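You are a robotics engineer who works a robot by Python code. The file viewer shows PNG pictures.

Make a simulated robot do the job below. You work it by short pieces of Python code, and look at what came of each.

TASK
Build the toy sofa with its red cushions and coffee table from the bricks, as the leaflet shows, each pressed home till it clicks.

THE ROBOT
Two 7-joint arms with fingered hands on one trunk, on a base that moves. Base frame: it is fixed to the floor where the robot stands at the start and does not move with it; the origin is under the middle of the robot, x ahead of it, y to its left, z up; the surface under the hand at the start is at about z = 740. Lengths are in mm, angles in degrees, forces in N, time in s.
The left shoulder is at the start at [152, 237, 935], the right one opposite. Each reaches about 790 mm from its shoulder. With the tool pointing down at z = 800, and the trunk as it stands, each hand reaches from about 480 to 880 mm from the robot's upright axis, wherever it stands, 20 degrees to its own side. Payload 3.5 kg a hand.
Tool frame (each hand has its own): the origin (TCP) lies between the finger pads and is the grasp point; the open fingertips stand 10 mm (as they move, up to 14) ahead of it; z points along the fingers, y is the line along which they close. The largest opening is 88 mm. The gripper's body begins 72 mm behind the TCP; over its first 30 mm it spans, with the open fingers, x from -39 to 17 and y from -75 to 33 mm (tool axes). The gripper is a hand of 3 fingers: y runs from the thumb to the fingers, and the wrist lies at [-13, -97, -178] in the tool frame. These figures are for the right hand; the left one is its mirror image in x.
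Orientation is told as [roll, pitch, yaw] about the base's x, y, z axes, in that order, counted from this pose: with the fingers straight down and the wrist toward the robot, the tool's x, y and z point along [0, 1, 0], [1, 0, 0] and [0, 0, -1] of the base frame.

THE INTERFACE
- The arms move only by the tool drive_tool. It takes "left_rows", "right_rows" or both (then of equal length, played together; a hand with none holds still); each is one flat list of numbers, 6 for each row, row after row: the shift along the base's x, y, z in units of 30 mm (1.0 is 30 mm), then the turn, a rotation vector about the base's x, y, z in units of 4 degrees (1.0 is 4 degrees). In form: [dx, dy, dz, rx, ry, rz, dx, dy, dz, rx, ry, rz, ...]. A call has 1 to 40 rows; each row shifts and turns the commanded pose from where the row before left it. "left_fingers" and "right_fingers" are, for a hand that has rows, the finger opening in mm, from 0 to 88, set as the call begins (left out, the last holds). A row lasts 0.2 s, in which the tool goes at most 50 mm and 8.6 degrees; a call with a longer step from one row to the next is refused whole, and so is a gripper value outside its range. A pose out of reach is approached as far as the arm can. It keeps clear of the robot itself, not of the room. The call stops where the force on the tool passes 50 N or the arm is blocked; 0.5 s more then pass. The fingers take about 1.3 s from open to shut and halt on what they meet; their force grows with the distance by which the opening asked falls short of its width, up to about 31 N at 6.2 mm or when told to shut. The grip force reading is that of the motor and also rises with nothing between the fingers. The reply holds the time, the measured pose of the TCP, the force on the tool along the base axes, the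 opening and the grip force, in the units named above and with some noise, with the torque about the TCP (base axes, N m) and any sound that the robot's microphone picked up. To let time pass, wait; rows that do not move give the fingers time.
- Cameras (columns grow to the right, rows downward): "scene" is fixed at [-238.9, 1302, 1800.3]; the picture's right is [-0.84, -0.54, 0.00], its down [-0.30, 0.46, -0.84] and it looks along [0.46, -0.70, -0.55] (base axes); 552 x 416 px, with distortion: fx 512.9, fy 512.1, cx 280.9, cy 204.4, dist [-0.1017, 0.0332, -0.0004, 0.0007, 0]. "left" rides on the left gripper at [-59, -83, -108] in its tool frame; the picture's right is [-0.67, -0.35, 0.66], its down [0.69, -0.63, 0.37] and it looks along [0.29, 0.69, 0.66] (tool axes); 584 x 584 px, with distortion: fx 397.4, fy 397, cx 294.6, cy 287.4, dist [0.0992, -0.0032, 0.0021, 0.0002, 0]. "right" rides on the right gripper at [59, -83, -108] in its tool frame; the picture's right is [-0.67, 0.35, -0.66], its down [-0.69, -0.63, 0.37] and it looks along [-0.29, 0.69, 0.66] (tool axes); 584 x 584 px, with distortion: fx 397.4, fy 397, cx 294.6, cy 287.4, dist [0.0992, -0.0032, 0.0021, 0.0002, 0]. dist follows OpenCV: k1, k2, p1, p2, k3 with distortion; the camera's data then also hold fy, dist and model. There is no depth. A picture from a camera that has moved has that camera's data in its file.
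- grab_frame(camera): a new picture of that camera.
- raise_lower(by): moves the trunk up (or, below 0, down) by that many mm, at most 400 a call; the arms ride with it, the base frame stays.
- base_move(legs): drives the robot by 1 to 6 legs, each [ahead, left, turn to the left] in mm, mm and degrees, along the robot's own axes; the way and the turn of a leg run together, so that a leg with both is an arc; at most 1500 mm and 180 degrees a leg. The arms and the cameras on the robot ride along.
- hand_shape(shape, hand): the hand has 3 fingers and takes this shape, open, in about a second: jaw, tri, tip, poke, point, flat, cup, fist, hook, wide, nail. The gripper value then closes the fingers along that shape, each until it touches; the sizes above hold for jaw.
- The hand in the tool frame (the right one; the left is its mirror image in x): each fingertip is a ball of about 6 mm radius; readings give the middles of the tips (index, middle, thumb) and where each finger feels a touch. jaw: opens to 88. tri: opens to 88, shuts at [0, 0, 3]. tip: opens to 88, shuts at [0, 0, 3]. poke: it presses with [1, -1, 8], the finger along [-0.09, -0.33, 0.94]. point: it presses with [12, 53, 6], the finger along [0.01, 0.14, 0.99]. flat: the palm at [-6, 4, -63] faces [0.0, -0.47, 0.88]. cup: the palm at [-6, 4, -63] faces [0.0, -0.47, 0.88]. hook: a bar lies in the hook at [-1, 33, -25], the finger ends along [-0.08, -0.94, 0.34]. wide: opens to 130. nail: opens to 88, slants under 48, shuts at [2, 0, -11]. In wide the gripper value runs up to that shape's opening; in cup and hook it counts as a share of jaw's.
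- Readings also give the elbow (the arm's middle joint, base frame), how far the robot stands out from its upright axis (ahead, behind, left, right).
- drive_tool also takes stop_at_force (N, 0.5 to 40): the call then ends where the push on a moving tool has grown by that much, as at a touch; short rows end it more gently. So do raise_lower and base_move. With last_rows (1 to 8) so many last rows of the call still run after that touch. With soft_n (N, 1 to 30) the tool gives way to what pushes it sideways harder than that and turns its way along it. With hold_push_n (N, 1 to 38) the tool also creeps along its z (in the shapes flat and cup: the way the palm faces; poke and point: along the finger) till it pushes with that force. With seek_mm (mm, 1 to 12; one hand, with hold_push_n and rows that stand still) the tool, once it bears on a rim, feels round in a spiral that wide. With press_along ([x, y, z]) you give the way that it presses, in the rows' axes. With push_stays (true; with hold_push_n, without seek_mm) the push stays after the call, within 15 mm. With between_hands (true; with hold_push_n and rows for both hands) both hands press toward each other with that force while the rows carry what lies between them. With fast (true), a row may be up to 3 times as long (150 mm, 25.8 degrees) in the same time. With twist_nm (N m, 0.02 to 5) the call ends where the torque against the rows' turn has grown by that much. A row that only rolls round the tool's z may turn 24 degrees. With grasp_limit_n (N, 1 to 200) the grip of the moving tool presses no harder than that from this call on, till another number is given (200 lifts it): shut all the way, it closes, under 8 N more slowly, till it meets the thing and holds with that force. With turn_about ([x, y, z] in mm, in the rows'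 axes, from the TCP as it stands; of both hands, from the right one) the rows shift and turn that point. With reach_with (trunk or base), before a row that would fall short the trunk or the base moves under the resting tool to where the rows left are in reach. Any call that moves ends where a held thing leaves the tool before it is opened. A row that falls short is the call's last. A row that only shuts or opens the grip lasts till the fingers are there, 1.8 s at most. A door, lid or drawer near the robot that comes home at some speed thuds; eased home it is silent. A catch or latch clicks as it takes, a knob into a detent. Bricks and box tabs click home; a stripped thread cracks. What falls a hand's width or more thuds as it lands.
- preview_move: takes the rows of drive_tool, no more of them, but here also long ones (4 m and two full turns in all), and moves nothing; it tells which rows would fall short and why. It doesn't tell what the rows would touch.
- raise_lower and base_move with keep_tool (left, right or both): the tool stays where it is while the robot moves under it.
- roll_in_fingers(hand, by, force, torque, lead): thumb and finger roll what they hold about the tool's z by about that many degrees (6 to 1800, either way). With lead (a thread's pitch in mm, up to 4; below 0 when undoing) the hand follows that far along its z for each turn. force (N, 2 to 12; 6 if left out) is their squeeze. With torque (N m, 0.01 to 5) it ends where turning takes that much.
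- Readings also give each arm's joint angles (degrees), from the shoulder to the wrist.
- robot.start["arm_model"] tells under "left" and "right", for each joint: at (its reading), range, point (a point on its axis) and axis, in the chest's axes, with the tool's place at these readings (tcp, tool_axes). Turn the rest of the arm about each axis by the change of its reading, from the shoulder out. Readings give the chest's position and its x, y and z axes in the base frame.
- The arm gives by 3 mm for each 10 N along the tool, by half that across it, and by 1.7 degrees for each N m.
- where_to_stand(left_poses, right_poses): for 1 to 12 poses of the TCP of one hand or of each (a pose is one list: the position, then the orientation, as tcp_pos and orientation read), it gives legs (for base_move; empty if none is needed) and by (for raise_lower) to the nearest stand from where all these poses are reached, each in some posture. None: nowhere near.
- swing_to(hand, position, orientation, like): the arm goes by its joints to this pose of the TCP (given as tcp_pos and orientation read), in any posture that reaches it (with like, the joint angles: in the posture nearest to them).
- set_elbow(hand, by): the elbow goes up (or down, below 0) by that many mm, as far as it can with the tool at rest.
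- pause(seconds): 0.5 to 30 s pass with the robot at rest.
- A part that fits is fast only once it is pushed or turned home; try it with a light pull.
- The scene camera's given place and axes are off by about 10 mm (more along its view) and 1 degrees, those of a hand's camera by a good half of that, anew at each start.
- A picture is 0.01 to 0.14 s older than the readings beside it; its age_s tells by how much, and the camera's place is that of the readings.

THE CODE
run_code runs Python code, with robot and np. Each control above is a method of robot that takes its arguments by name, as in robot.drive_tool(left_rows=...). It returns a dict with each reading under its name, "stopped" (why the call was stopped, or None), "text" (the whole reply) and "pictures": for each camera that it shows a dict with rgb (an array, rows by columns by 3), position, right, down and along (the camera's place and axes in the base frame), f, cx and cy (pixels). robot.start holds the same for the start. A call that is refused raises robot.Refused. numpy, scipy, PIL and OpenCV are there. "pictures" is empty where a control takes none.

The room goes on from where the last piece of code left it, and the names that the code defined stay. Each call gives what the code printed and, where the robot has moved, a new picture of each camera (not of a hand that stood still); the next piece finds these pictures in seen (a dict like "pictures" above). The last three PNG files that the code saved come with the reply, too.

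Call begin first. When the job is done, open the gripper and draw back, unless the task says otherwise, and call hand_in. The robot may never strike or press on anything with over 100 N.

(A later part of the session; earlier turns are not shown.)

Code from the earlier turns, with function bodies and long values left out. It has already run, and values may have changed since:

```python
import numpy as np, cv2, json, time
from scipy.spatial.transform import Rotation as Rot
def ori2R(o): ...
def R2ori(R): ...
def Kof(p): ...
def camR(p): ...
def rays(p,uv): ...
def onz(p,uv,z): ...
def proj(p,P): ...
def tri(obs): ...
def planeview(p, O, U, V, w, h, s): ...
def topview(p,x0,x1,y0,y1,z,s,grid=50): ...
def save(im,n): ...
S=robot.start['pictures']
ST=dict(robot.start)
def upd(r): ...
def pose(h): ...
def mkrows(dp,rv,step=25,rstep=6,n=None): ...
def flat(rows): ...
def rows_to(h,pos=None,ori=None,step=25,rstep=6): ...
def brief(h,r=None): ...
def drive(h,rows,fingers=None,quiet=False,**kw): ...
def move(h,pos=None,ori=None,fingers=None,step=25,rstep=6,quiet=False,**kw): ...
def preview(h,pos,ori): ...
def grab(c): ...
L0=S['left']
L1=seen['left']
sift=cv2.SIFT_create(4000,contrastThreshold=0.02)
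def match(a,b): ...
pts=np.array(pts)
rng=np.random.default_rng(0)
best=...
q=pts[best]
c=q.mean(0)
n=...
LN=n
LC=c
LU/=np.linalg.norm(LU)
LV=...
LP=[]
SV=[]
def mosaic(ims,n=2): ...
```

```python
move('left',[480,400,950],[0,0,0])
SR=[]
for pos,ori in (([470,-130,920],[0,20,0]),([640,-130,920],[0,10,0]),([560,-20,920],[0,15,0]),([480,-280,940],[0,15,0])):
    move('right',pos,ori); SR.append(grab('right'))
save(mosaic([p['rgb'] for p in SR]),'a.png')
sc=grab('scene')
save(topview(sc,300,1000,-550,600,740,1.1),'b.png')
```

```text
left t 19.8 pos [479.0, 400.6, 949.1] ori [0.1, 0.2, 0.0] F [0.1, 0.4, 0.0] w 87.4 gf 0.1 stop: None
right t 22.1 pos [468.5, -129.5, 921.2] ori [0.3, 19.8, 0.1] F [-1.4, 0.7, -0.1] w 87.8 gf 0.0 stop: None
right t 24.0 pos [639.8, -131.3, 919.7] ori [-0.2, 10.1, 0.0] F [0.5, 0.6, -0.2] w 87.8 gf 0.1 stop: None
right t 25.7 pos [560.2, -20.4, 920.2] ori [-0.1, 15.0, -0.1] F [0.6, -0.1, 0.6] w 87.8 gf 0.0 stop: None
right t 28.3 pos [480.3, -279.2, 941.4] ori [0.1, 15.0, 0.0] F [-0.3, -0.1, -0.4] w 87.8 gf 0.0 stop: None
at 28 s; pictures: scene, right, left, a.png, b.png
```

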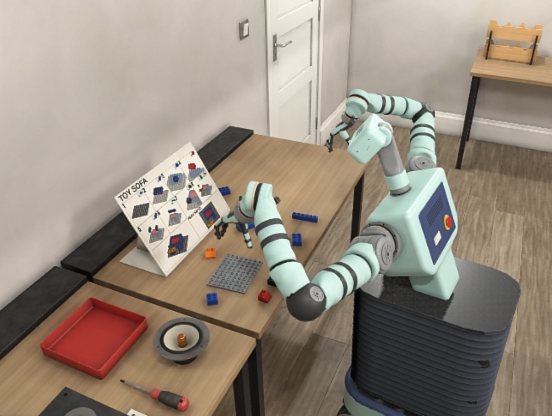

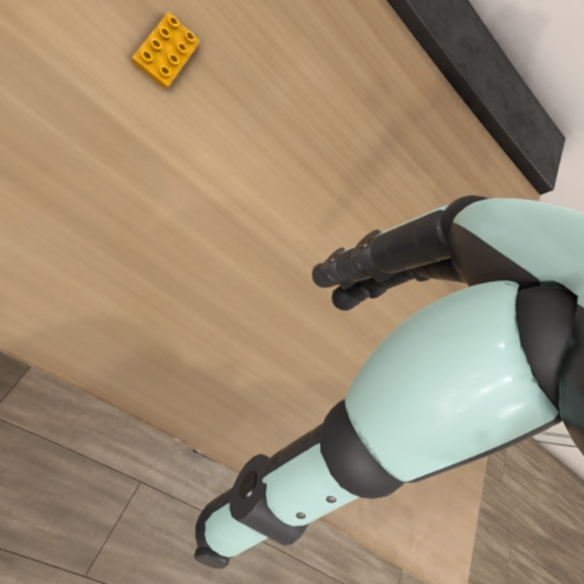

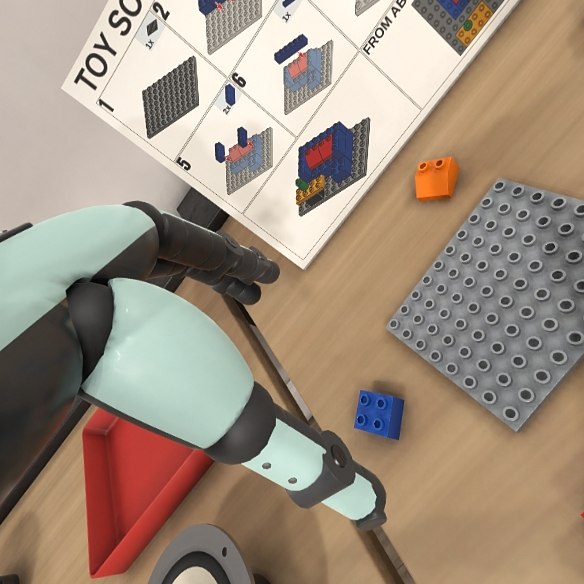

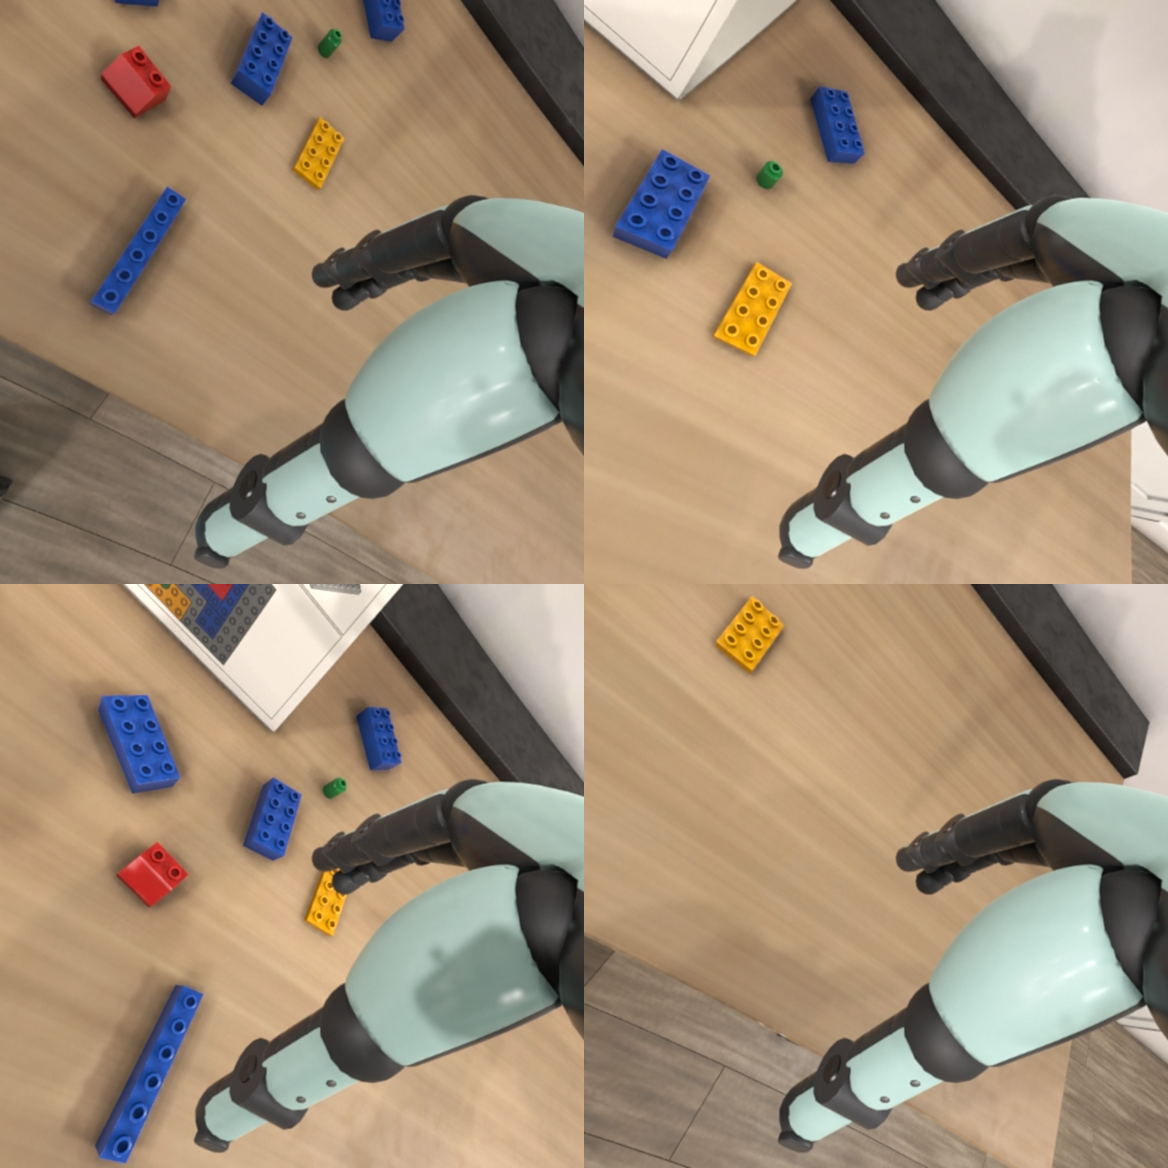

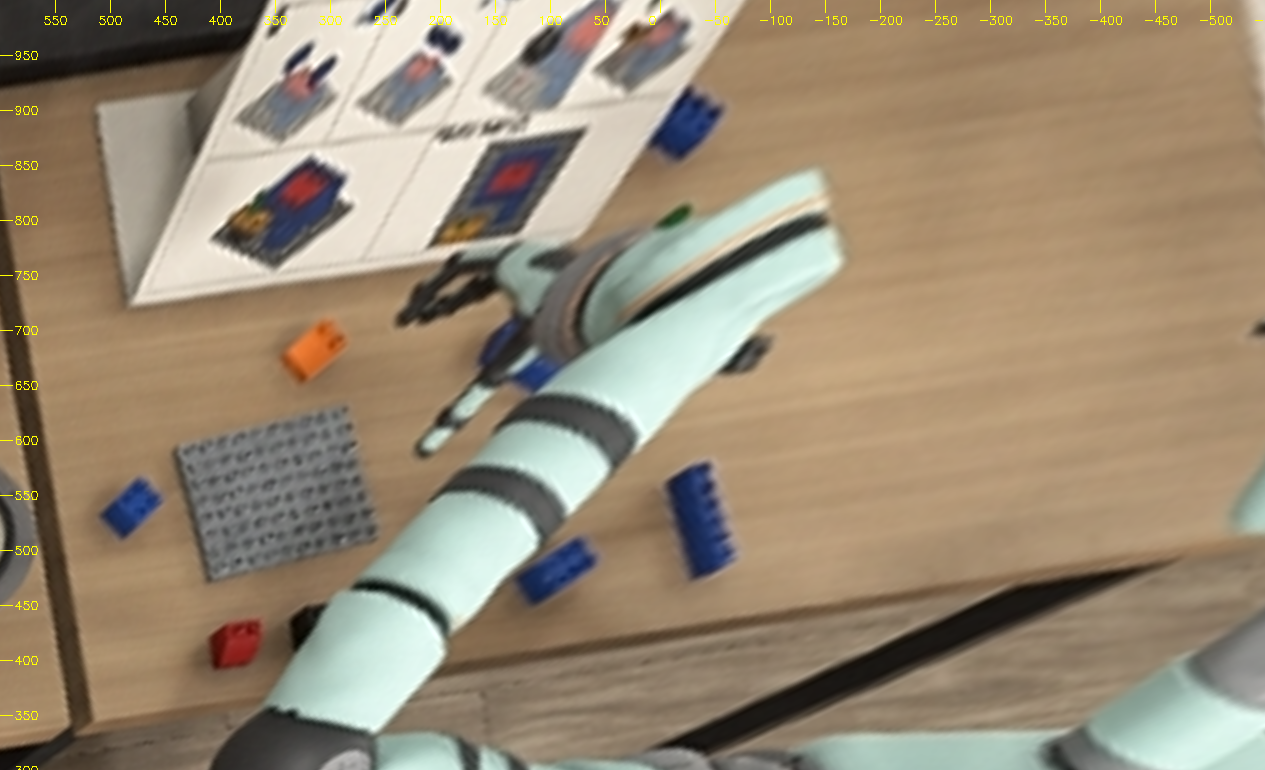

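```python
SV.append(seen['left'])
ims=[topview(p,460,650,215,425,750,3.2) for p in (S['left'],SV[0],SV[2],SV[1])]
save(mosaic(ims),'a.png')
save(cv2.resize(SV[0]['rgb'][200:520,290:584],None,fx=3.5,fy=3.5,interpolation=cv2.INTER_CUBIC),'b.png')
```

```text
at 28 s; pictures: a.png, b.png
```

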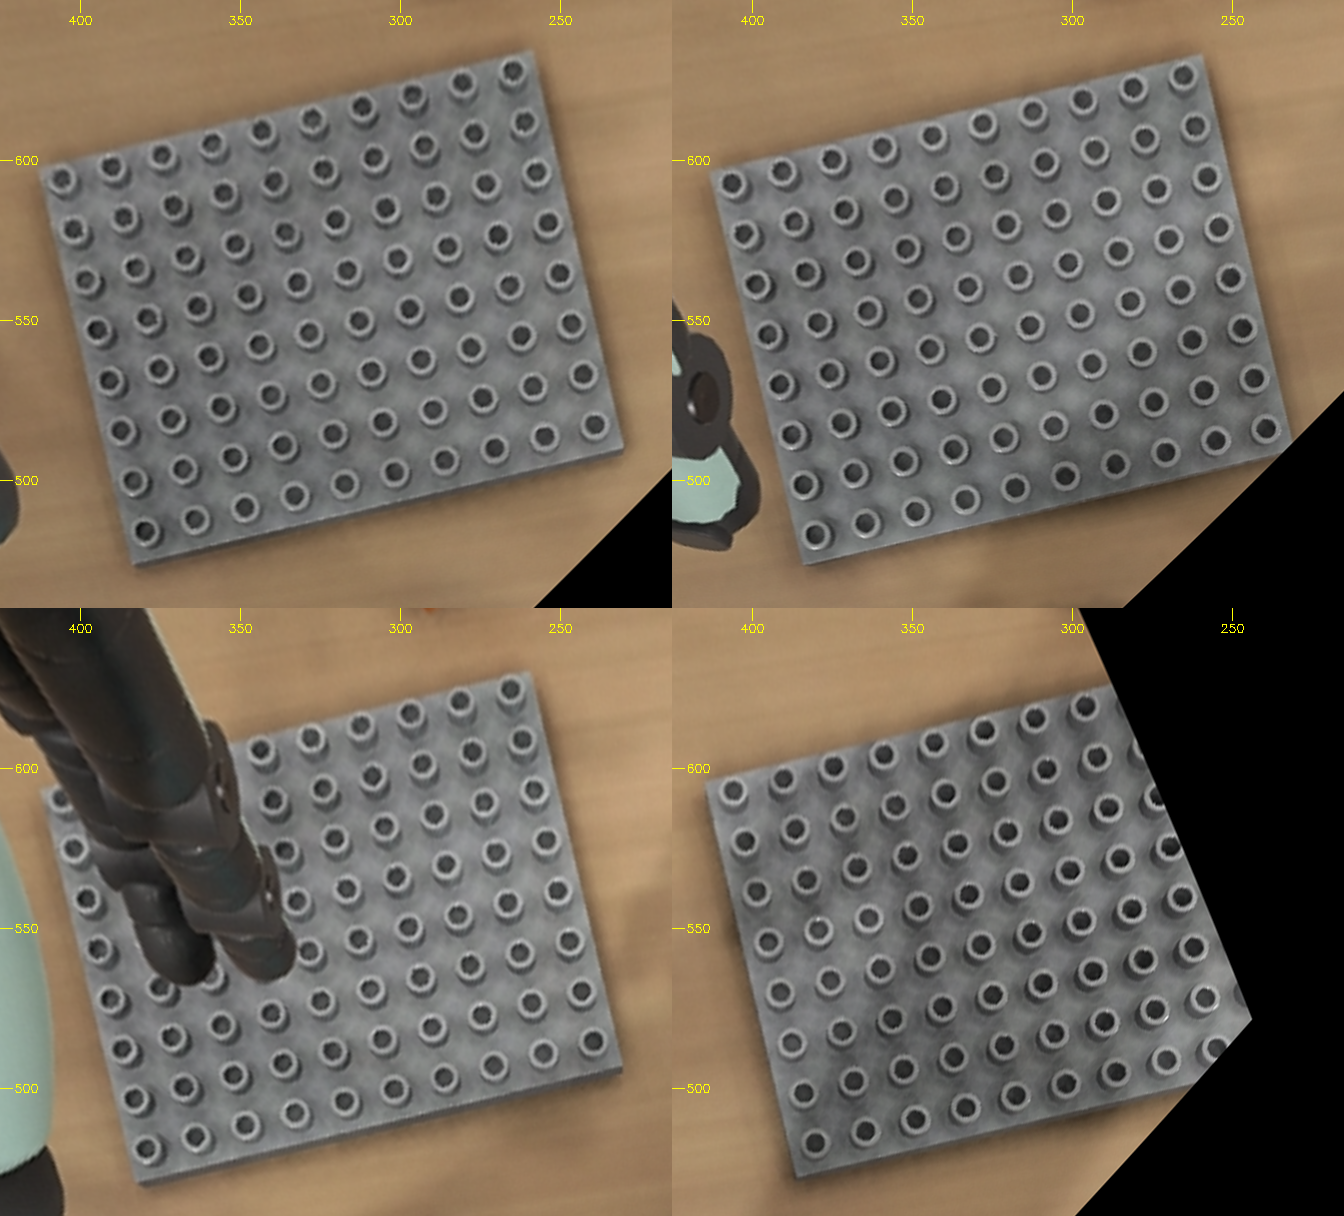

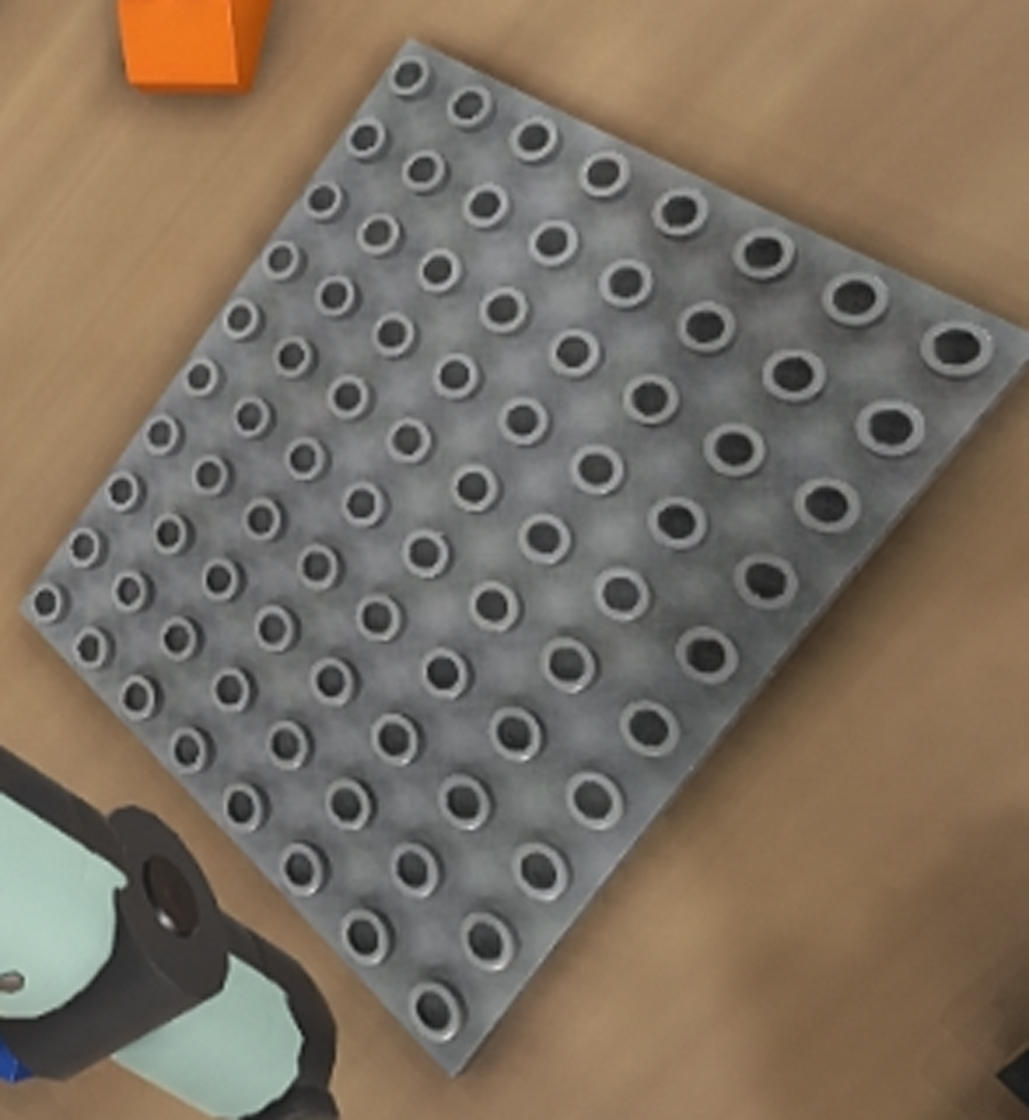

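```python
def snap(h,n=1):
    r=robot.grab_frame(camera=h); p=r['pictures'][h]
    if h+'_tcp_pos' in r: upd(r)
    p['tcp']=np.array(ST[h+'_tcp_pos']);p['R']=ori2R(ST[h+'_orientation']);p['hand']=h
    return p
r=robot.grab_frame(camera='left');print(r.keys());print(r['text'])
for o in ([0,0,13],[0,0,-40],[0,0,-77],[0,0,60],[0,0,103]):
    print(o);preview('left',[555,320,850],o)
```

```text
dict_keys(['stopped', 'text', 'taken', 'pictures'])
taken
[0, 0, 13]
every row is in reach
left fingertips at the last pose, as now bent (base frame): [[604.0, 327.0, 848.0], [602.0, 340.0, 847.0], [507.0, 309.0, 848.0]]
[0, 0, -40]
every row is in reach
left fingertips at the last pose, as now bent (base frame): [[589.0, 285.0, 848.0], [599.0, 295.0, 847.0], [517.0, 353.0, 848.0]]
[0, 0, -77]
every row is in reach
left fingertips at the last pose, as now bent (base frame): [[561.0, 271.0, 847.0], [575.0, 273.0, 846.0], [544.0, 369.0, 848.0]]
[0, 0, 60]
every row is in reach
left fingertips at the last pose, as now bent (base frame): [[584.0, 361.0, 847.0], [572.0, 369.0, 846.0], [530.0, 277.0, 848.0]]
[0, 0, 103]
left hand would fall short: row 12, 13 (row 12: joint 2, 7 at its end (1 is at the shoulder); short by 9.0 mm and 6.0 degrees; another posture of the arm reaches the last pose; with reach_with the robot looks for a place from which the rows are in reach)
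left fingertips at the last pose, as now bent (base frame): [[548.0, 369.0, 847.0], [535.0, 367.0, 846.0], [566.0, 272.0, 848.0]]
at 28 s; pictures: scene
```

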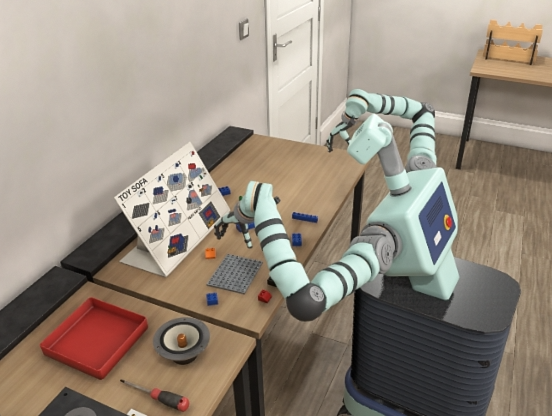

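```python
def Rz(a):
    a=np.radians(a);return np.array([[np.cos(a),-np.sin(a),0],[np.sin(a),np.cos(a),0],[0,0,1]])
def settle(h,n=2): return drive(h,[[0]*6]*n,quiet=True)
CAL=[]
PC=np.array([555,320,0.])
for yaw,z,off,rp in ((13,850,(-25,30),(0,0)),(13,800,(-10,30),(0,0)),(50,830,(-20,30),(0,0)),(13,860,(-40,20),(0,15)),(-30,830,(-20,30),(0,0)),(-77,850,(-25,30),(0,0)),(-77,800,(-10,30),(0,0)),(-50,860,(0,0),(0,15))):
    pos=PC+Rz(yaw)@np.array([off[0],off[1],z])
    move('left',pos,[rp[0],rp[1],yaw]);settle('left');CAL.append(snap('left'))
    print(ST['left_joint angles'],ST['left_elbow'])
save(mosaic([p['rgb'][::1,::1] for p in CAL],3),'a.png')
```

```text
left t 30.2 pos [524.0, 343.4, 849.8] ori [-0.2, -0.2, 13.0] F [0.3, 0.4, -0.3] w 87.4 gf 0.1 stop: None
[-5.6, 109.6, 41.8, 125.2, 100.4, -82.1, 88.6] [201.2, 518.5, 1029.8]
left t 31.7 pos [539.2, 347.1, 800.4] ori [0.0, 0.0, 13.0] F [-0.1, 0.0, 0.3] w 87.4 gf 0.0 stop: None
[-11.1, 114.5, 35.1, 123.9, 89.2, -68.7, 89.7] [215.2, 508.3, 1044.0]
left t 34.6 pos [517.7, 323.6, 829.9] ori [0.2, -0.1, 50.1] F [-0.6, 0.0, 0.4] w 87.4 gf 0.0 stop: None
[-7.6, 132.2, 36.4, 125.1, 110.2, -94.6, 141.4] [255.3, 450.8, 1107.4]
left t 36.9 pos [510.9, 330.5, 861.4] ori [0.1, 15.4, 12.8] F [-0.9, 0.0, 0.4] w 87.4 gf 0.1 stop: None
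[-6.2, 118.7, 42.4, 115.0, 123.9, -87.7, 81.6] [221.3, 496.0, 1065.7]
left t 39.7 pos [553.6, 357.0, 828.3] ori [0.0, -0.3, -29.9] F [-0.6, -0.7, -0.1] w 87.4 gf 0.1 stop: None
[-12.2, 110.0, 38.7, 108.3, 124.2, -55.4, 10.6] [201.3, 518.8, 1023.9]
left t 43.0 pos [576.2, 351.4, 851.4] ori [0.0, 0.6, -76.8] F [0.1, 0.9, 0.2] w 87.4 gf 0.1 stop: None
[-63.6, 126.2, 90.7, 76.4, 164.8, -88.7, -42.5] [276.3, 485.7, 1024.6]
left t 44.8 pos [582.0, 337.3, 800.0] ori [0.3, 0.2, -77.2] F [0.3, 0.7, -0.5] w 87.4 gf 0.2 stop: None
[-67.3, 128.2, 87.0, 78.6, 162.9, -78.6, -49.9] [288.0, 478.4, 1015.6]
left t 47.2 pos [556.7, 320.2, 860.6] ori [-0.8, 14.4, -50.2] F [0.2, -0.7, 0.2] w 87.4 gf 0.1 stop: None
[-41.8, 125.4, 72.6, 93.0, 144.2, -80.0, -1.2] [268.1, 478.0, 1054.4]
at 48 s; pictures: scene, left, a.png
```

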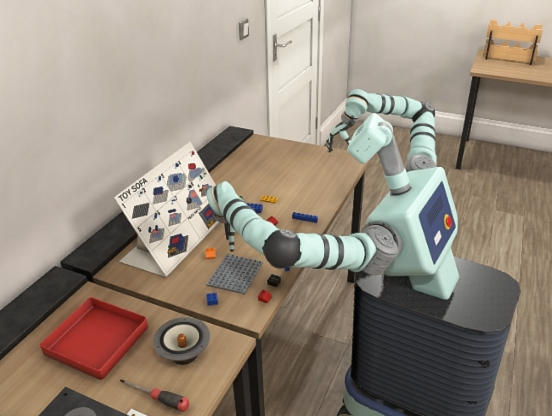

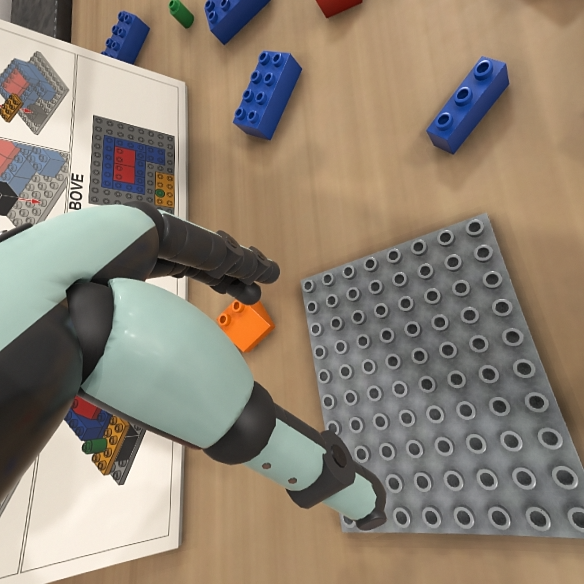

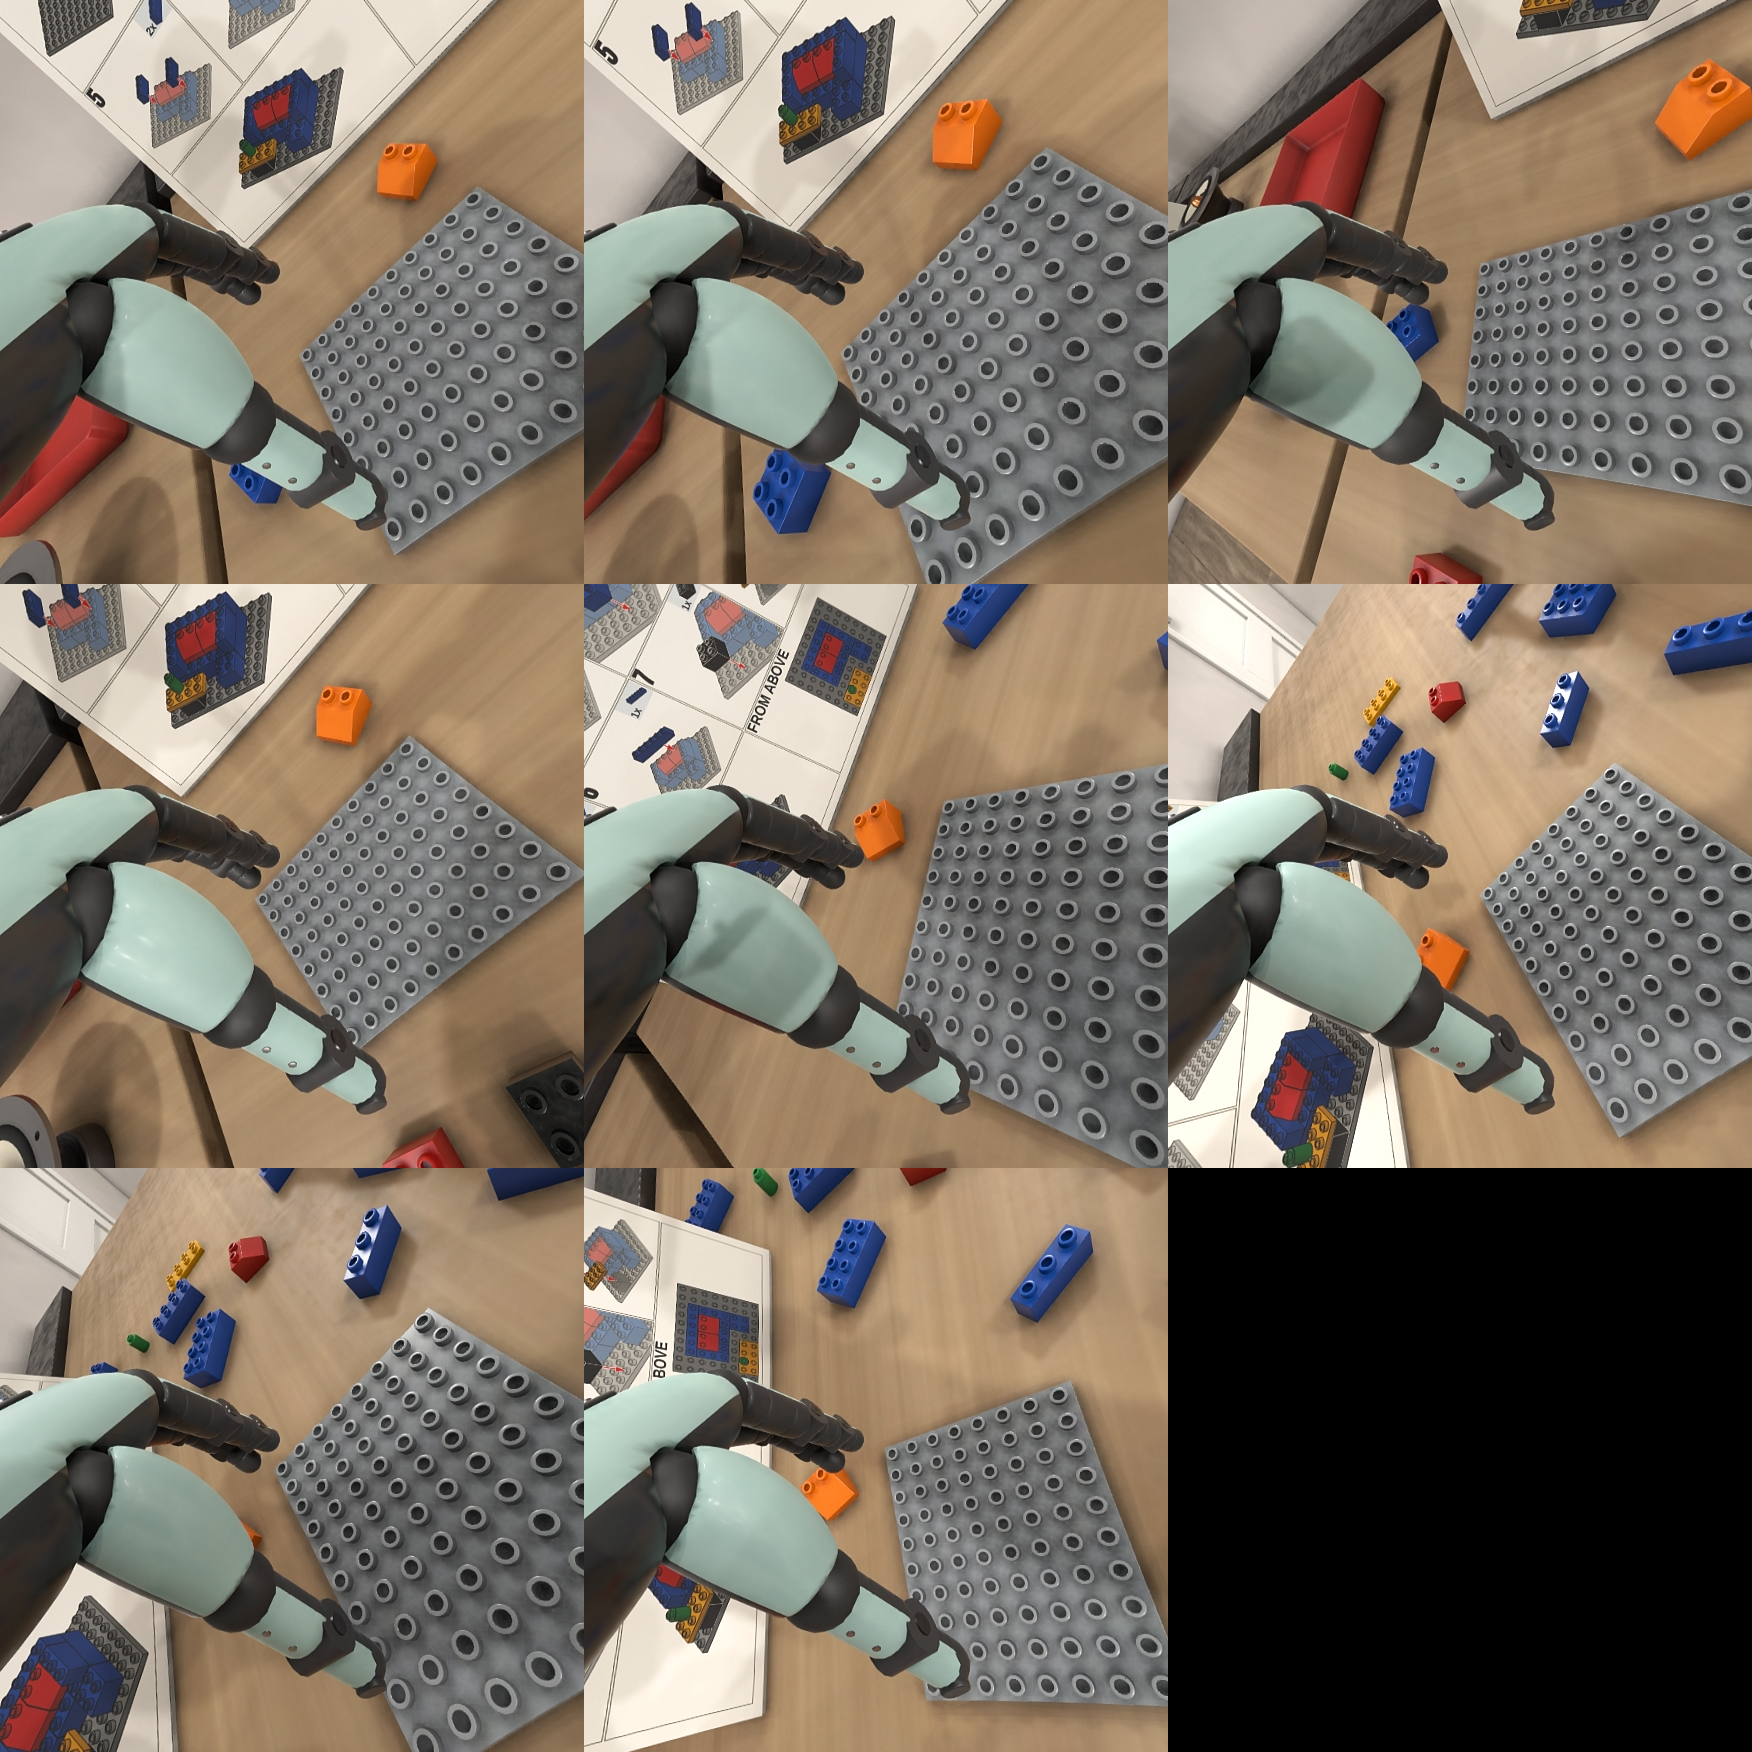

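```python
from scipy.optimize import least_squares
def ringT(s,ri=3.0,ro=4.7,R=5.6,hole=-1.0,out=-0.35):
    n=int(np.ceil(R*s));yy,xx=np.mgrid[-n:n+1,-n:n+1];r=np.hypot(xx,yy)/s
    sg=lambda x:1/(1+np.exp(-np.clip(x/0.15,-30,30)))
    T=hole*(1-sg(r-ri))+1.0*sg(r-ri)*(1-sg(r-ro))+out*sg(r-ro)
    return T.astype(np.float32),(r<=R).astype(np.float32),n
def plate_pts(pl,cells,dz=0):
    # pl=(x,y,z of stud tops,yaw,pitch); cells (col,row)
    cells=np.array(cells,float).reshape(-1,2)
    loc=np.c_[(3.5-cells[:,1])*pl[4],(4.5-cells[:,0])*pl[4],np.zeros(len(cells))+dz]
    return loc@Rz(pl[3]).T+np.array(pl[:3])
ALL=[(c,r) for c in range(10) for r in range(8)]
def find_studs(p,P,U=np.array([0,-1.,0]),V=np.array([-1.,0,0]),s=5,search=7,local=1.5,thr=0.6,chan=None,dbg=False):
    # P: predicted stud top centres (coplanar in U,V). returns idx, pixel coords, score
    P=np.array(P);a=P@U;b=P@V;m=search+local+8
    O=P[0]+U*(a.min()-m-a[0])+V*(b.min()-m-b[0])
    im=planeview(p,O,U,V,a.max()-a.min()+2*m,b.max()-b.min()+2*m,s)
    g=(im.astype(np.float32).mean(2) if chan is None else im[...,chan].astype(np.float32))
    T,M,n=ringT(s)
    Tm=(T-(T*M).sum()/M.sum())*M
    num=cv2.filter2D(g,-1,Tm);m1=cv2.filter2D(g,-1,M/M.sum());m2=cv2.filter2D(g*g,-1,M/M.sum())
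    sc=num/(np.sqrt(np.maximum(m2-m1*m1,0)+4)*np.sqrt(M.sum())*np.linalg.norm(Tm))
    bad=cv2.dilate((im.sum(2)==0).astype(np.uint8),M.astype(np.uint8))>0
    sc[bad]=0
    u=((P-O)@U*s-.5);v=((P-O)@V*s-.5);ui=np.round(u).astype(int);vi=np.round(v).astype(int)
    k=int(search*s);acc=np.zeros((2*k+1,2*k+1))
    scd=np.maximum(cv2.GaussianBlur(np.maximum(sc,0)**3,(0,0),0.5*s),0)
    for x,y in zip(ui,vi): acc+=scd[y-k:y+k+1,x-k:x+k+1]
    dy,dx=np.unravel_index(acc.argmax(),acc.shape);dy-=k;dx-=k
    l=int(local*s);idx=[];Q=[];ss=[]
    for i,(x,y) in enumerate(zip(ui+dx,vi+dy)):
        w=sc[y-l:y+l+1,x-l:x+l+1];yy,xx=np.unravel_index(w.argmax(),w.shape)
        if w.max()<thr or min(yy,xx)==0 or max(yy,xx)==2*l: continue
        fx=.5*(w[yy,xx-1]-w[yy,xx+1])/(w[yy,xx-1]-2*w[yy,xx]+w[yy,xx+1]);fy=.5*(w[yy-1,xx]-w[yy+1,xx])/(w[yy-1,xx]-2*w[yy,xx]+w[yy+1,xx])
        X=x-l+xx+fx;Y=y-l+yy+fy
        idx.append(i);Q.append(O+U*(X+.5)/s+V*(Y+.5)/s);ss.append(w.max())
        if dbg: cv2.circle(im,(int(round(X*16)),int(round(Y*16))),int(4.7*s*16),(255,255,0),1,cv2.LINE_AA,4)
    px=proj(p,Q) if Q else np.zeros((0,2))
    if dbg: return np.array(idx,int),px,np.array(ss),im
    return np.array(idx,int),px,np.array(ss)
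def corr(p,he):
    q=dict(p);Rc=camR(p);q['position']=np.array(p['position'])+Rc@he[:3]
    Rn=Rc@Rot.from_rotvec(he[3:6],degrees=True).as_matrix()
    q['right'],q['down'],q['along']=Rn.T
    return q
PL=np.array([555,321,750,13,16.])
views=CAL+[S['left']]+SV[:3]+[SV[4]]
det=[]
for p in views:
    idx,px,ss=find_studs(p,plate_pts(PL,ALL),local=2.5)
    det.append((idx,px));print(len(idx),np.round(ss.mean(),2),end='; ')
def res(x):
    out=[]
    for p,(idx,px) in zip(views,det):
        out.append((proj(corr(p,x[:6]),plate_pts(x[6:11],ALL)[idx])-px).ravel())
    return np.concatenate(out)
f=least_squares(res,np.r_[np.zeros(6),PL],loss='soft_l1',f_scale=1)
print();print(np.round(f.x,3),np.std(f.fun))
for p,(idx,px) in zip(views,det):
    e=proj(corr(p,f.x[:6]),plate_pts(f.x[6:11],ALL)[idx])-px;print(np.round(e.mean(0),2),np.round(e.std(0),2))
```

```text
72 0.94; 63 0.93; 68 0.93; 79 0.93; 71 0.92; 70 0.92; 68 0.91; 73 0.94; 80 0.91; 80 0.93; 67 0.92; 65 0.91; 67 0.93; 
[ 4.23900e+00  1.33000e-01 -2.49600e+00 -7.47000e-01  1.23000e-01
  2.81000e-01  5.47931e+02  3.21656e+02  7.47590e+02  1.33610e+01
  1.61370e+01] 0.8710635208818392
[ 0.47 -0.23] [0.09 0.13]
[-0.25  1.07] [0.23 0.22]
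[-0.91  0.12] [0.27 0.11]
[ 1.36 -1.01] [0.28 0.23]
[ 0.59 -1.16] [0.31 0.24]
[0.25 1.77] [0.14 0.21]
[-0.63 -0.61] [0.18 0.19]
[0.27 1.29] [0.08 0.16]
[ 0.35 -0.14] [0.15 0.14]
[ 0.33 -0.33] [0.21 0.22]
[-0.32  0.34] [0.13 0.19]
[-0.73 -1.62] [0.07 0.1 ]
[-1.39  0.88] [0.08 0.26]
at 48 s; pictures: none, as the robot has not moved
```

```python
rs=[robot.pause(seconds=0.5) for i in range(8)]
print(np.std([r['left_tcp_pos'] for r in rs],0),np.std([r['left_orientation'] for r in rs],0))
gs=[grab('left') for i in range(6)]
print(np.array([g['position'] for g in gs]),np.array([g['along'] for g in gs]))
upd(rs[-1])
def bundle(views,det,he0,pl0,fixpitch=None,sp=0.4,sr=0.15):
    n=len(views)
    def res(x):
        out=[];pl=x[6:11].copy()
        if fixpitch: pl[4]=fixpitch
        P=plate_pts(pl,ALL)
        for i,(p,(idx,px)) in enumerate(zip(views,det)):
            d=x[11+6*i:17+6*i]
            out.append((proj(corr(corr(p,d),x[:6]),P[idx])-px).ravel()/0.3)
            out.append(np.r_[d[:3]/sp,d[3:]/sr])
        out.append(np.r_[x[:3]/5,x[3:6]/0.7,(x[10]-16)/5])
        return np.concatenate(out)
    f=least_squares(res,np.r_[he0,pl0,np.zeros(6*n)])
    cov=np.linalg.inv(f.jac.T@f.jac)
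    print(np.round(f.x[:11],3).tolist(),'\n sd',np.round(np.sqrt(np.diag(cov))[:11],3).tolist(),'cost',f.cost,len(f.fun))
    return f
np.set_printoptions(suppress=True,precision=2,linewidth=150)
f2=bundle(views,det,f.x[:6],f.x[6:11]);print(f2.x[11:].reshape(-1,6))
f3=bundle(views,det,f.x[:6],f.x[6:11],16.0);print(f3.x[11:].reshape(-1,6))
```

```text
[1.13686838e-13 5.68434189e-14 1.13686838e-13] [1.11022302e-16 1.77635684e-15 7.10542736e-15]
[[478.5 323.3 986.9]
 [478.5 323.3 986.9]
 [478.5 323.3 986.9]
 [478.5 323.3 986.9]
 [478.5 323.3 986.9]
 [478.5 323.3 986.9]] [[ 0.5394 -0.2163 -0.8138]
 [ 0.5394 -0.2163 -0.8138]
 [ 0.5394 -0.2163 -0.8138]
 [ 0.5394 -0.2163 -0.8138]
 [ 0.5394 -0.2163 -0.8138]
 [ 0.5394 -0.2163 -0.8138]]
[3.233, 0.467, -2.171, -0.512, 0.199, 0.402, 548.179, 321.577, 749.257, 13.143, 16.048] 
 sd [0.686, 0.443, 0.693, 0.099, 0.062, 0.116, 0.231, 0.223, 1.087, 0.148, 0.028] cost 99.9020206798855 1931
[[ 0.23 -0.22  0.1   0.04  0.06  0.03]
 [-0.13  0.07  0.06 -0.02  0.05 -0.  ]
 [-0.21 -0.25 -0.01 -0.02  0.    0.01]
 [ 0.35 -0.19 -0.68  0.06  0.09 -0.06]
 [ 0.27 -0.67 -0.4   0.05 -0.03  0.01]
 [ 0.13  0.49  0.55 -0.12  0.04  0.09]
 [-0.28 -0.32 -0.18  0.02 -0.04  0.  ]
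 [ 0.18  0.53  0.06 -0.13  0.05  0.09]
 [-0.01 -0.01 -0.16 -0.03  0.03 -0.01]
 [ 0.44  0.45  0.88  0.05  0.03 -0.05]
 [-0.07  0.16  0.28  0.02 -0.01 -0.11]
 [-0.37 -0.24  0.24  0.1  -0.13  0.02]
 [-0.5   0.21 -0.75 -0.05 -0.12 -0.  ]]
[2.951, 0.192, -2.087, -0.522, 0.197, 0.394, 548.148, 321.529, 750.139, 13.156, 16.0] 
 sd [0.664, 0.411, 0.69, 0.099, 0.062, 0.116, 0.23, 0.221, 0.95, 0.148, 5.0] cost 101.32008580342693 1931
[[ 0.22 -0.2   0.05  0.04  0.05  0.03]
 [-0.22  0.08 -0.12 -0.02  0.04 -0.  ]
 [-0.27 -0.22 -0.1  -0.02 -0.    0.02]
 [ 0.35 -0.12 -0.77  0.05  0.09 -0.06]
 [ 0.23 -0.69 -0.49  0.05 -0.03  0.01]
 [ 0.11  0.47  0.55 -0.11  0.03  0.09]
 [-0.38 -0.38 -0.31  0.03 -0.04  0.  ]
 [ 0.2   0.62 -0.03 -0.14  0.05  0.1 ]
 [ 0.05  0.04  0.15 -0.04  0.03 -0.01]
 [ 0.47  0.51  0.92  0.04  0.03 -0.04]
 [ 0.05 -0.    0.33  0.05  0.01 -0.12]
 [-0.43 -0.25  0.35  0.1  -0.14  0.02]
 [-0.37  0.15 -0.55 -0.04 -0.11 -0.01]]
at 52 s; pictures: scene
```

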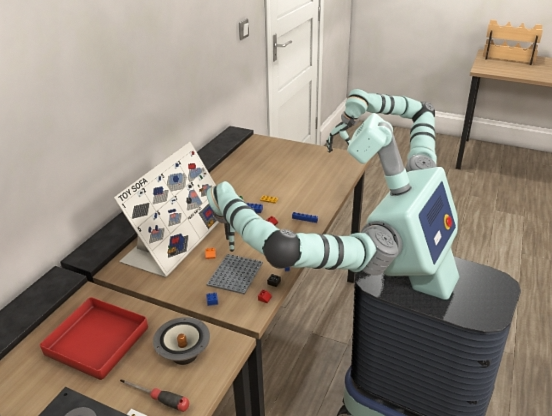

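```python
HE={'left':f3.x[:6].copy(),'right':np.zeros(6)}
PL=f3.x[6:11].copy();PL[4]=16
def C(p,h='left'): return corr(p,HE[p.get('hand',h)])
ZT=740.2; ZS=ZT+19.2+3.5
save(topview(C(SV[3]),380,760,-10,500,ZS,2.2),'a.png')
save(topview(C(SR[2],'right'),450,950,-180,200,ZS,2.2),'b.png')
save(topview(C(SV[2]),360,720,130,500,ZS,2.2),'c.png')
```

```text
at 52 s; pictures: a.png, b.png, c.png
```

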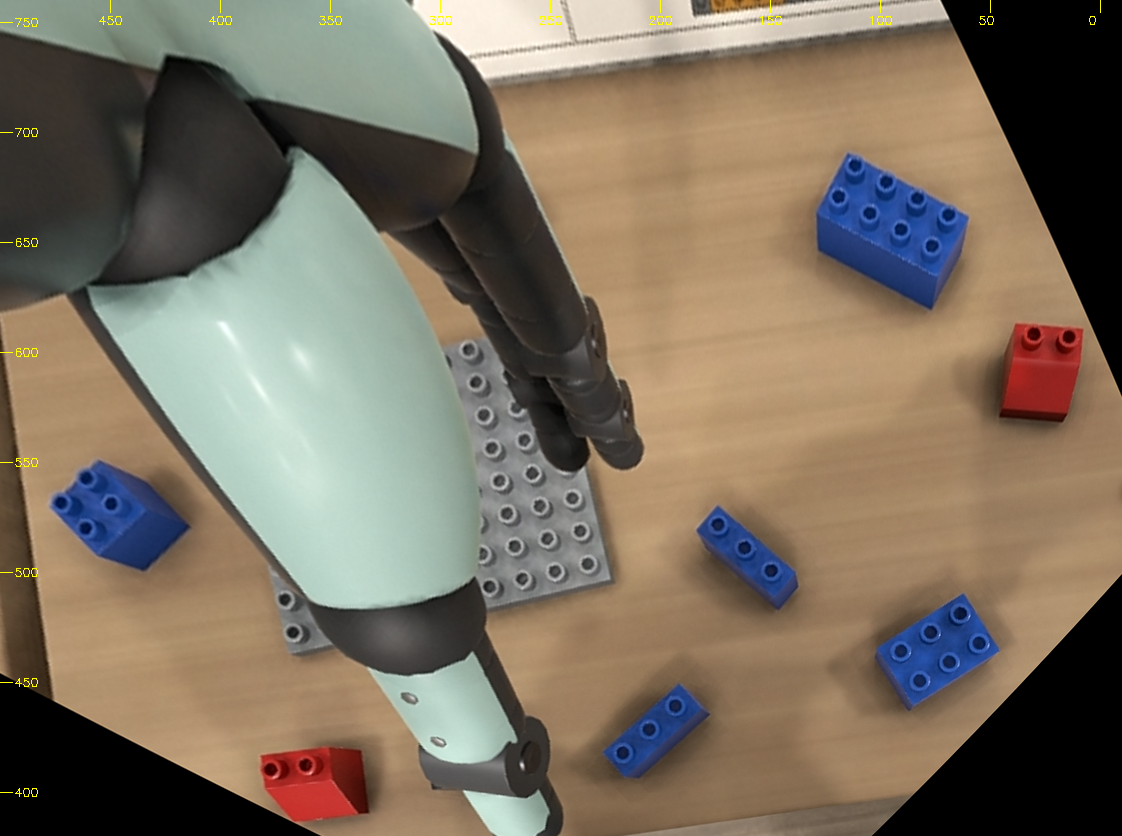

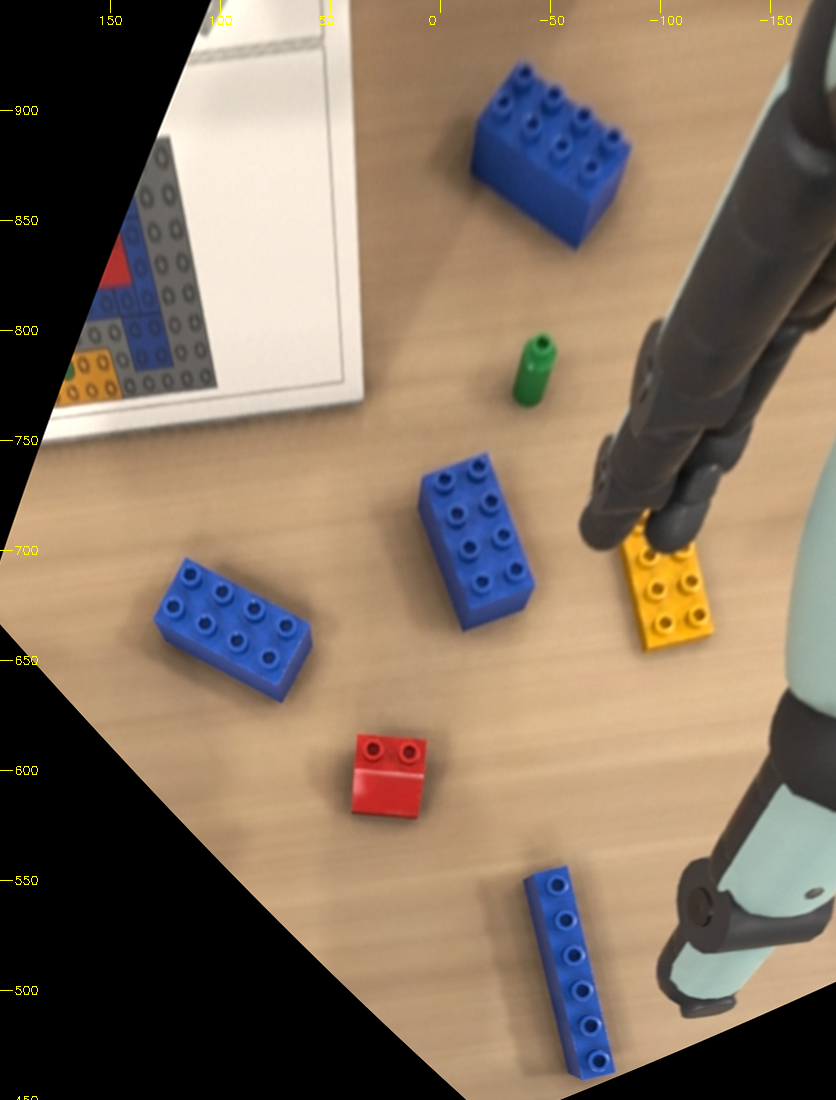

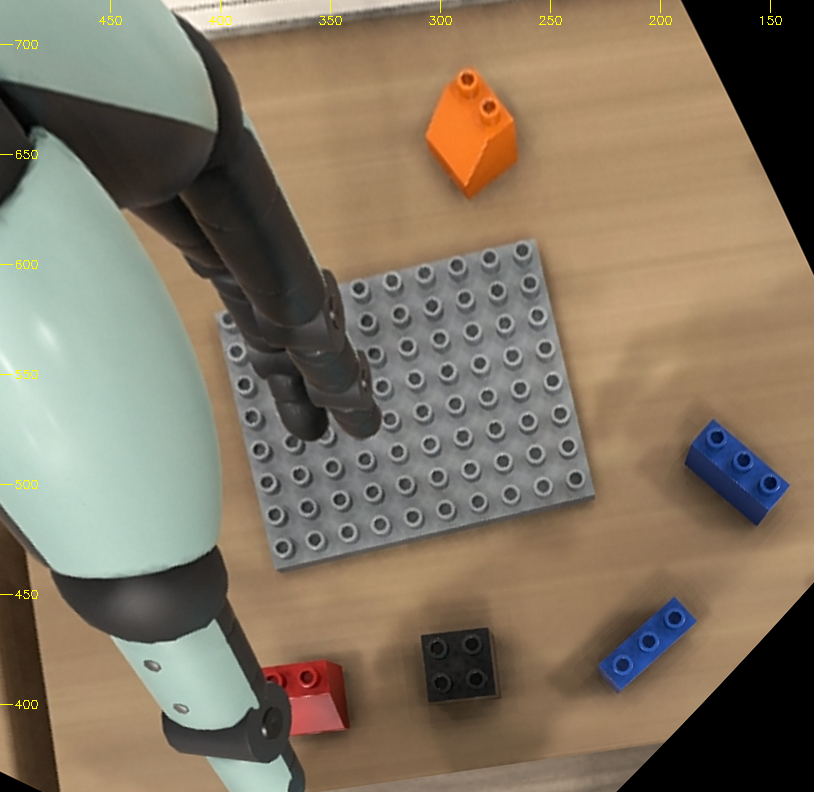

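```python
BR={'A':dict(kind='2x4',x=666.5,y=94.5,yaw=61.5),'B':dict(kind='2x4',x=711,y=-19,yaw=19.5),'C':dict(kind='2x4',x=895,y=-54,yaw=56),
'red1':dict(kind='slope',x=600,y=22.5,yaw=-4),'red2':dict(kind='slope',x=404,y=367.5,yaw=5),'a3':dict(kind='1x3',x=511,y=162,yaw=49),'b3':dict(kind='1x3',x=428.5,y=205,yaw=-48),
'black':dict(kind='2x2',x=418,y=293,yaw=5),'blue':dict(kind='2x2',x=531,y=461,yaw=43),'long':dict(kind='1x6',x=508,y=-63,yaw=13),'yellow':dict(kind='p2x4',x=697,y=-105,yaw=14),'green':dict(kind='round',x=793,y=-47,yaw=0)}
move('left',[540,300,880],[0,0,13])
print(ST['left_joint angles'])
def pv(h,pos,ori):
    r=robot.preview_move(**{h+'_rows':flat(rows_to(h,pos,ori,40,8))}); print(h,pos,ori,r['text'].split('\n')[0])
for n in ('A','B','C','a3','b3','long','yellow','green'):
    b=BR[n]
    for h in ('left','right'): print(n,end=' ');pv(h,[b['x'],b['y'],752],[0,0,b['yaw']])
for yaw in (13,103): pv('right',[555,320,760],[0,0,yaw])
pv('left',[555,320,760],[0,0,-77])
```

```text
left t 54.3 pos [540.5, 301.4, 880.5] ori [0.4, -0.3, 12.9] F [0.1, -0.7, 0.2] w 87.4 gf 0.0 stop: None
[-26.6, 119.4, 67.0, 120.8, 105.4, -86.0, 94.4]
A left [666.5, 94.5, 752] [0, 0, 61.5] left hand would fall short: row 4, 5, 6, 7 (row 4: joint 2 at its end (1 is at the shoulder); short by 37.0 mm and 6.0 degrees; another posture of the arm reaches the last pose; with reach_with the robot looks for a place from which the rows are in reach)
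A right [666.5, 94.5, 752] [0, 0, 61.5] right hand would fall short: row 10, 11, 12 (row 10: joint 7 at its end (1 is at the shoulder); short by 4.0 mm and 1.0 degrees; another posture of the arm reaches the last pose; with reach_with the robot looks for a place from which the rows are in reach)
B left [711, -19, 752] [0, 0, 19.5] left hand would fall short: row 4, 5, 6, 7, 8, 9, 10 (row 4: joint 2 at its end (1 is at the shoulder); short by 8.0 mm and 0.0 degrees; another posture of the arm reaches the last pose; with reach_with the robot looks for a place from which the rows are in reach)
B right [711, -19, 752] [0, 0, 19.5] every row is in reach
C left [895, -54, 752] [0, 0, 56] left hand would fall short: row 4, 5, 6, 7, 8, 9, 10, 11, 12, 13 (row 4: joint 2 at its end (1 is at the shoulder); short by 29.0 mm and 2.0 degrees; no clear posture reaches the last pose from here; it does with the base 300.0 mm ahead and 0.0 to the left; with reach_with the robot looks for a place from which the rows are in reach)
C right [895, -54, 752] [0, 0, 56] right hand would fall short: row 6, 7, 8, 9, 10, 11, 12, 13 (row 6: joint 7 at its end (1 is at the shoulder); short by 28.0 mm and 3.0 degrees; no clear posture reaches the last pose from here; it does with the base 200.0 mm ahead and 0.0 to the left; with reach_with the robot looks for a place from which the rows are in reach)
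a3 left [511, 162, 752] [0, 0, 49] left hand would fall short: row 4, 5 (row 4: joint 2 at its end (1 is at the shoulder); short by 6.0 mm and 1.0 degrees; another posture of the arm reaches the last pose; with reach_with the robot looks for a place from which the rows are in reach)
a3 right [511, 162, 752] [0, 0, 49] every row is in reach
b3 left [428.5, 205, 752] [0, 0, -48] every row is in reach
b3 right [428.5, 205, 752] [0, 0, -48] right hand would fall short: row 12, 13, 14 (row 12: the arm would meet the robot's body; short by 25.0 mm and 2.0 degrees; no clear posture reaches the last pose from here; it does with the base 0.0 mm ahead and 100.0 to the left; it does with the tool turned by [22.0, 20.0, 0.0] degrees about the base axes; with reach_with the robot looks for a place from which the rows are in reach)
long left [508, -63, 752] [0, 0, 13] left hand would fall short: row 5, 6, 7, 8, 9, 10 (row 5: joint 2 at its end (1 is at the shoulder); short by 22.0 mm and 0.0 degrees; another posture of the arm reaches the last pose; with reach_with the robot looks for a place from which the rows are in reach)
long right [508, -63, 752] [0, 0, 13] every row is in reach
yellow left [697, -105, 752] [0, 0, 14] left hand would fall short: row 5, 6, 7, 8, 9, 10, 11, 12 (row 5: joint 2 at its end (1 is at the shoulder); short by 40.0 mm and 0.0 degrees; another posture of the arm reaches the last pose; with reach_with the robot looks for a place from which the rows are in reach)
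yellow right [697, -105, 752] [0, 0, 14] every row is in reach
green left [793, -47, 752] [0, 0, 0] left hand would fall short: row 5, 6, 7, 8, 9, 10, 11, 12 (row 5: joint 2 at its end (1 is at the shoulder); short by 33.0 mm and 1.0 degrees; the last pose is in reach with the trunk moved by -50.0 mm; with reach_with the robot looks for a place from which the rows are in reach)
green right [793, -47, 752] [0, 0, 0] every row is in reach
right [555, 320, 760] [0, 0, 13] right hand would fall short: row 13, 14, 15, 16 (row 13: the arm would meet the other arm; short by 7.0 mm and 0.0 degrees; no clear posture reaches the last pose from here; it does with the base 0.0 mm ahead and 100.0 to the left; it does with the tool turned by [29.0, 7.0, 0.0] degrees about the base axes; with reach_with the robot looks for a place from which the rows are in reach)
right [555, 320, 760] [0, 0, 103] right hand would fall short: row 11, 12, 13, 14, 15, 16 (row 11: joint 7 at its end (1 is at the shoulder); short by 40.0 mm and 7.0 degrees; no clear posture reaches the last pose from here; it does with the base 71.0 mm ahead and 71.0 to the left; with reach_with the robot looks for a place from which the rows are in reach)
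left [555, 320, 760] [0, 0, -77] every row is in reach
at 54 s; pictures: scene, left
```

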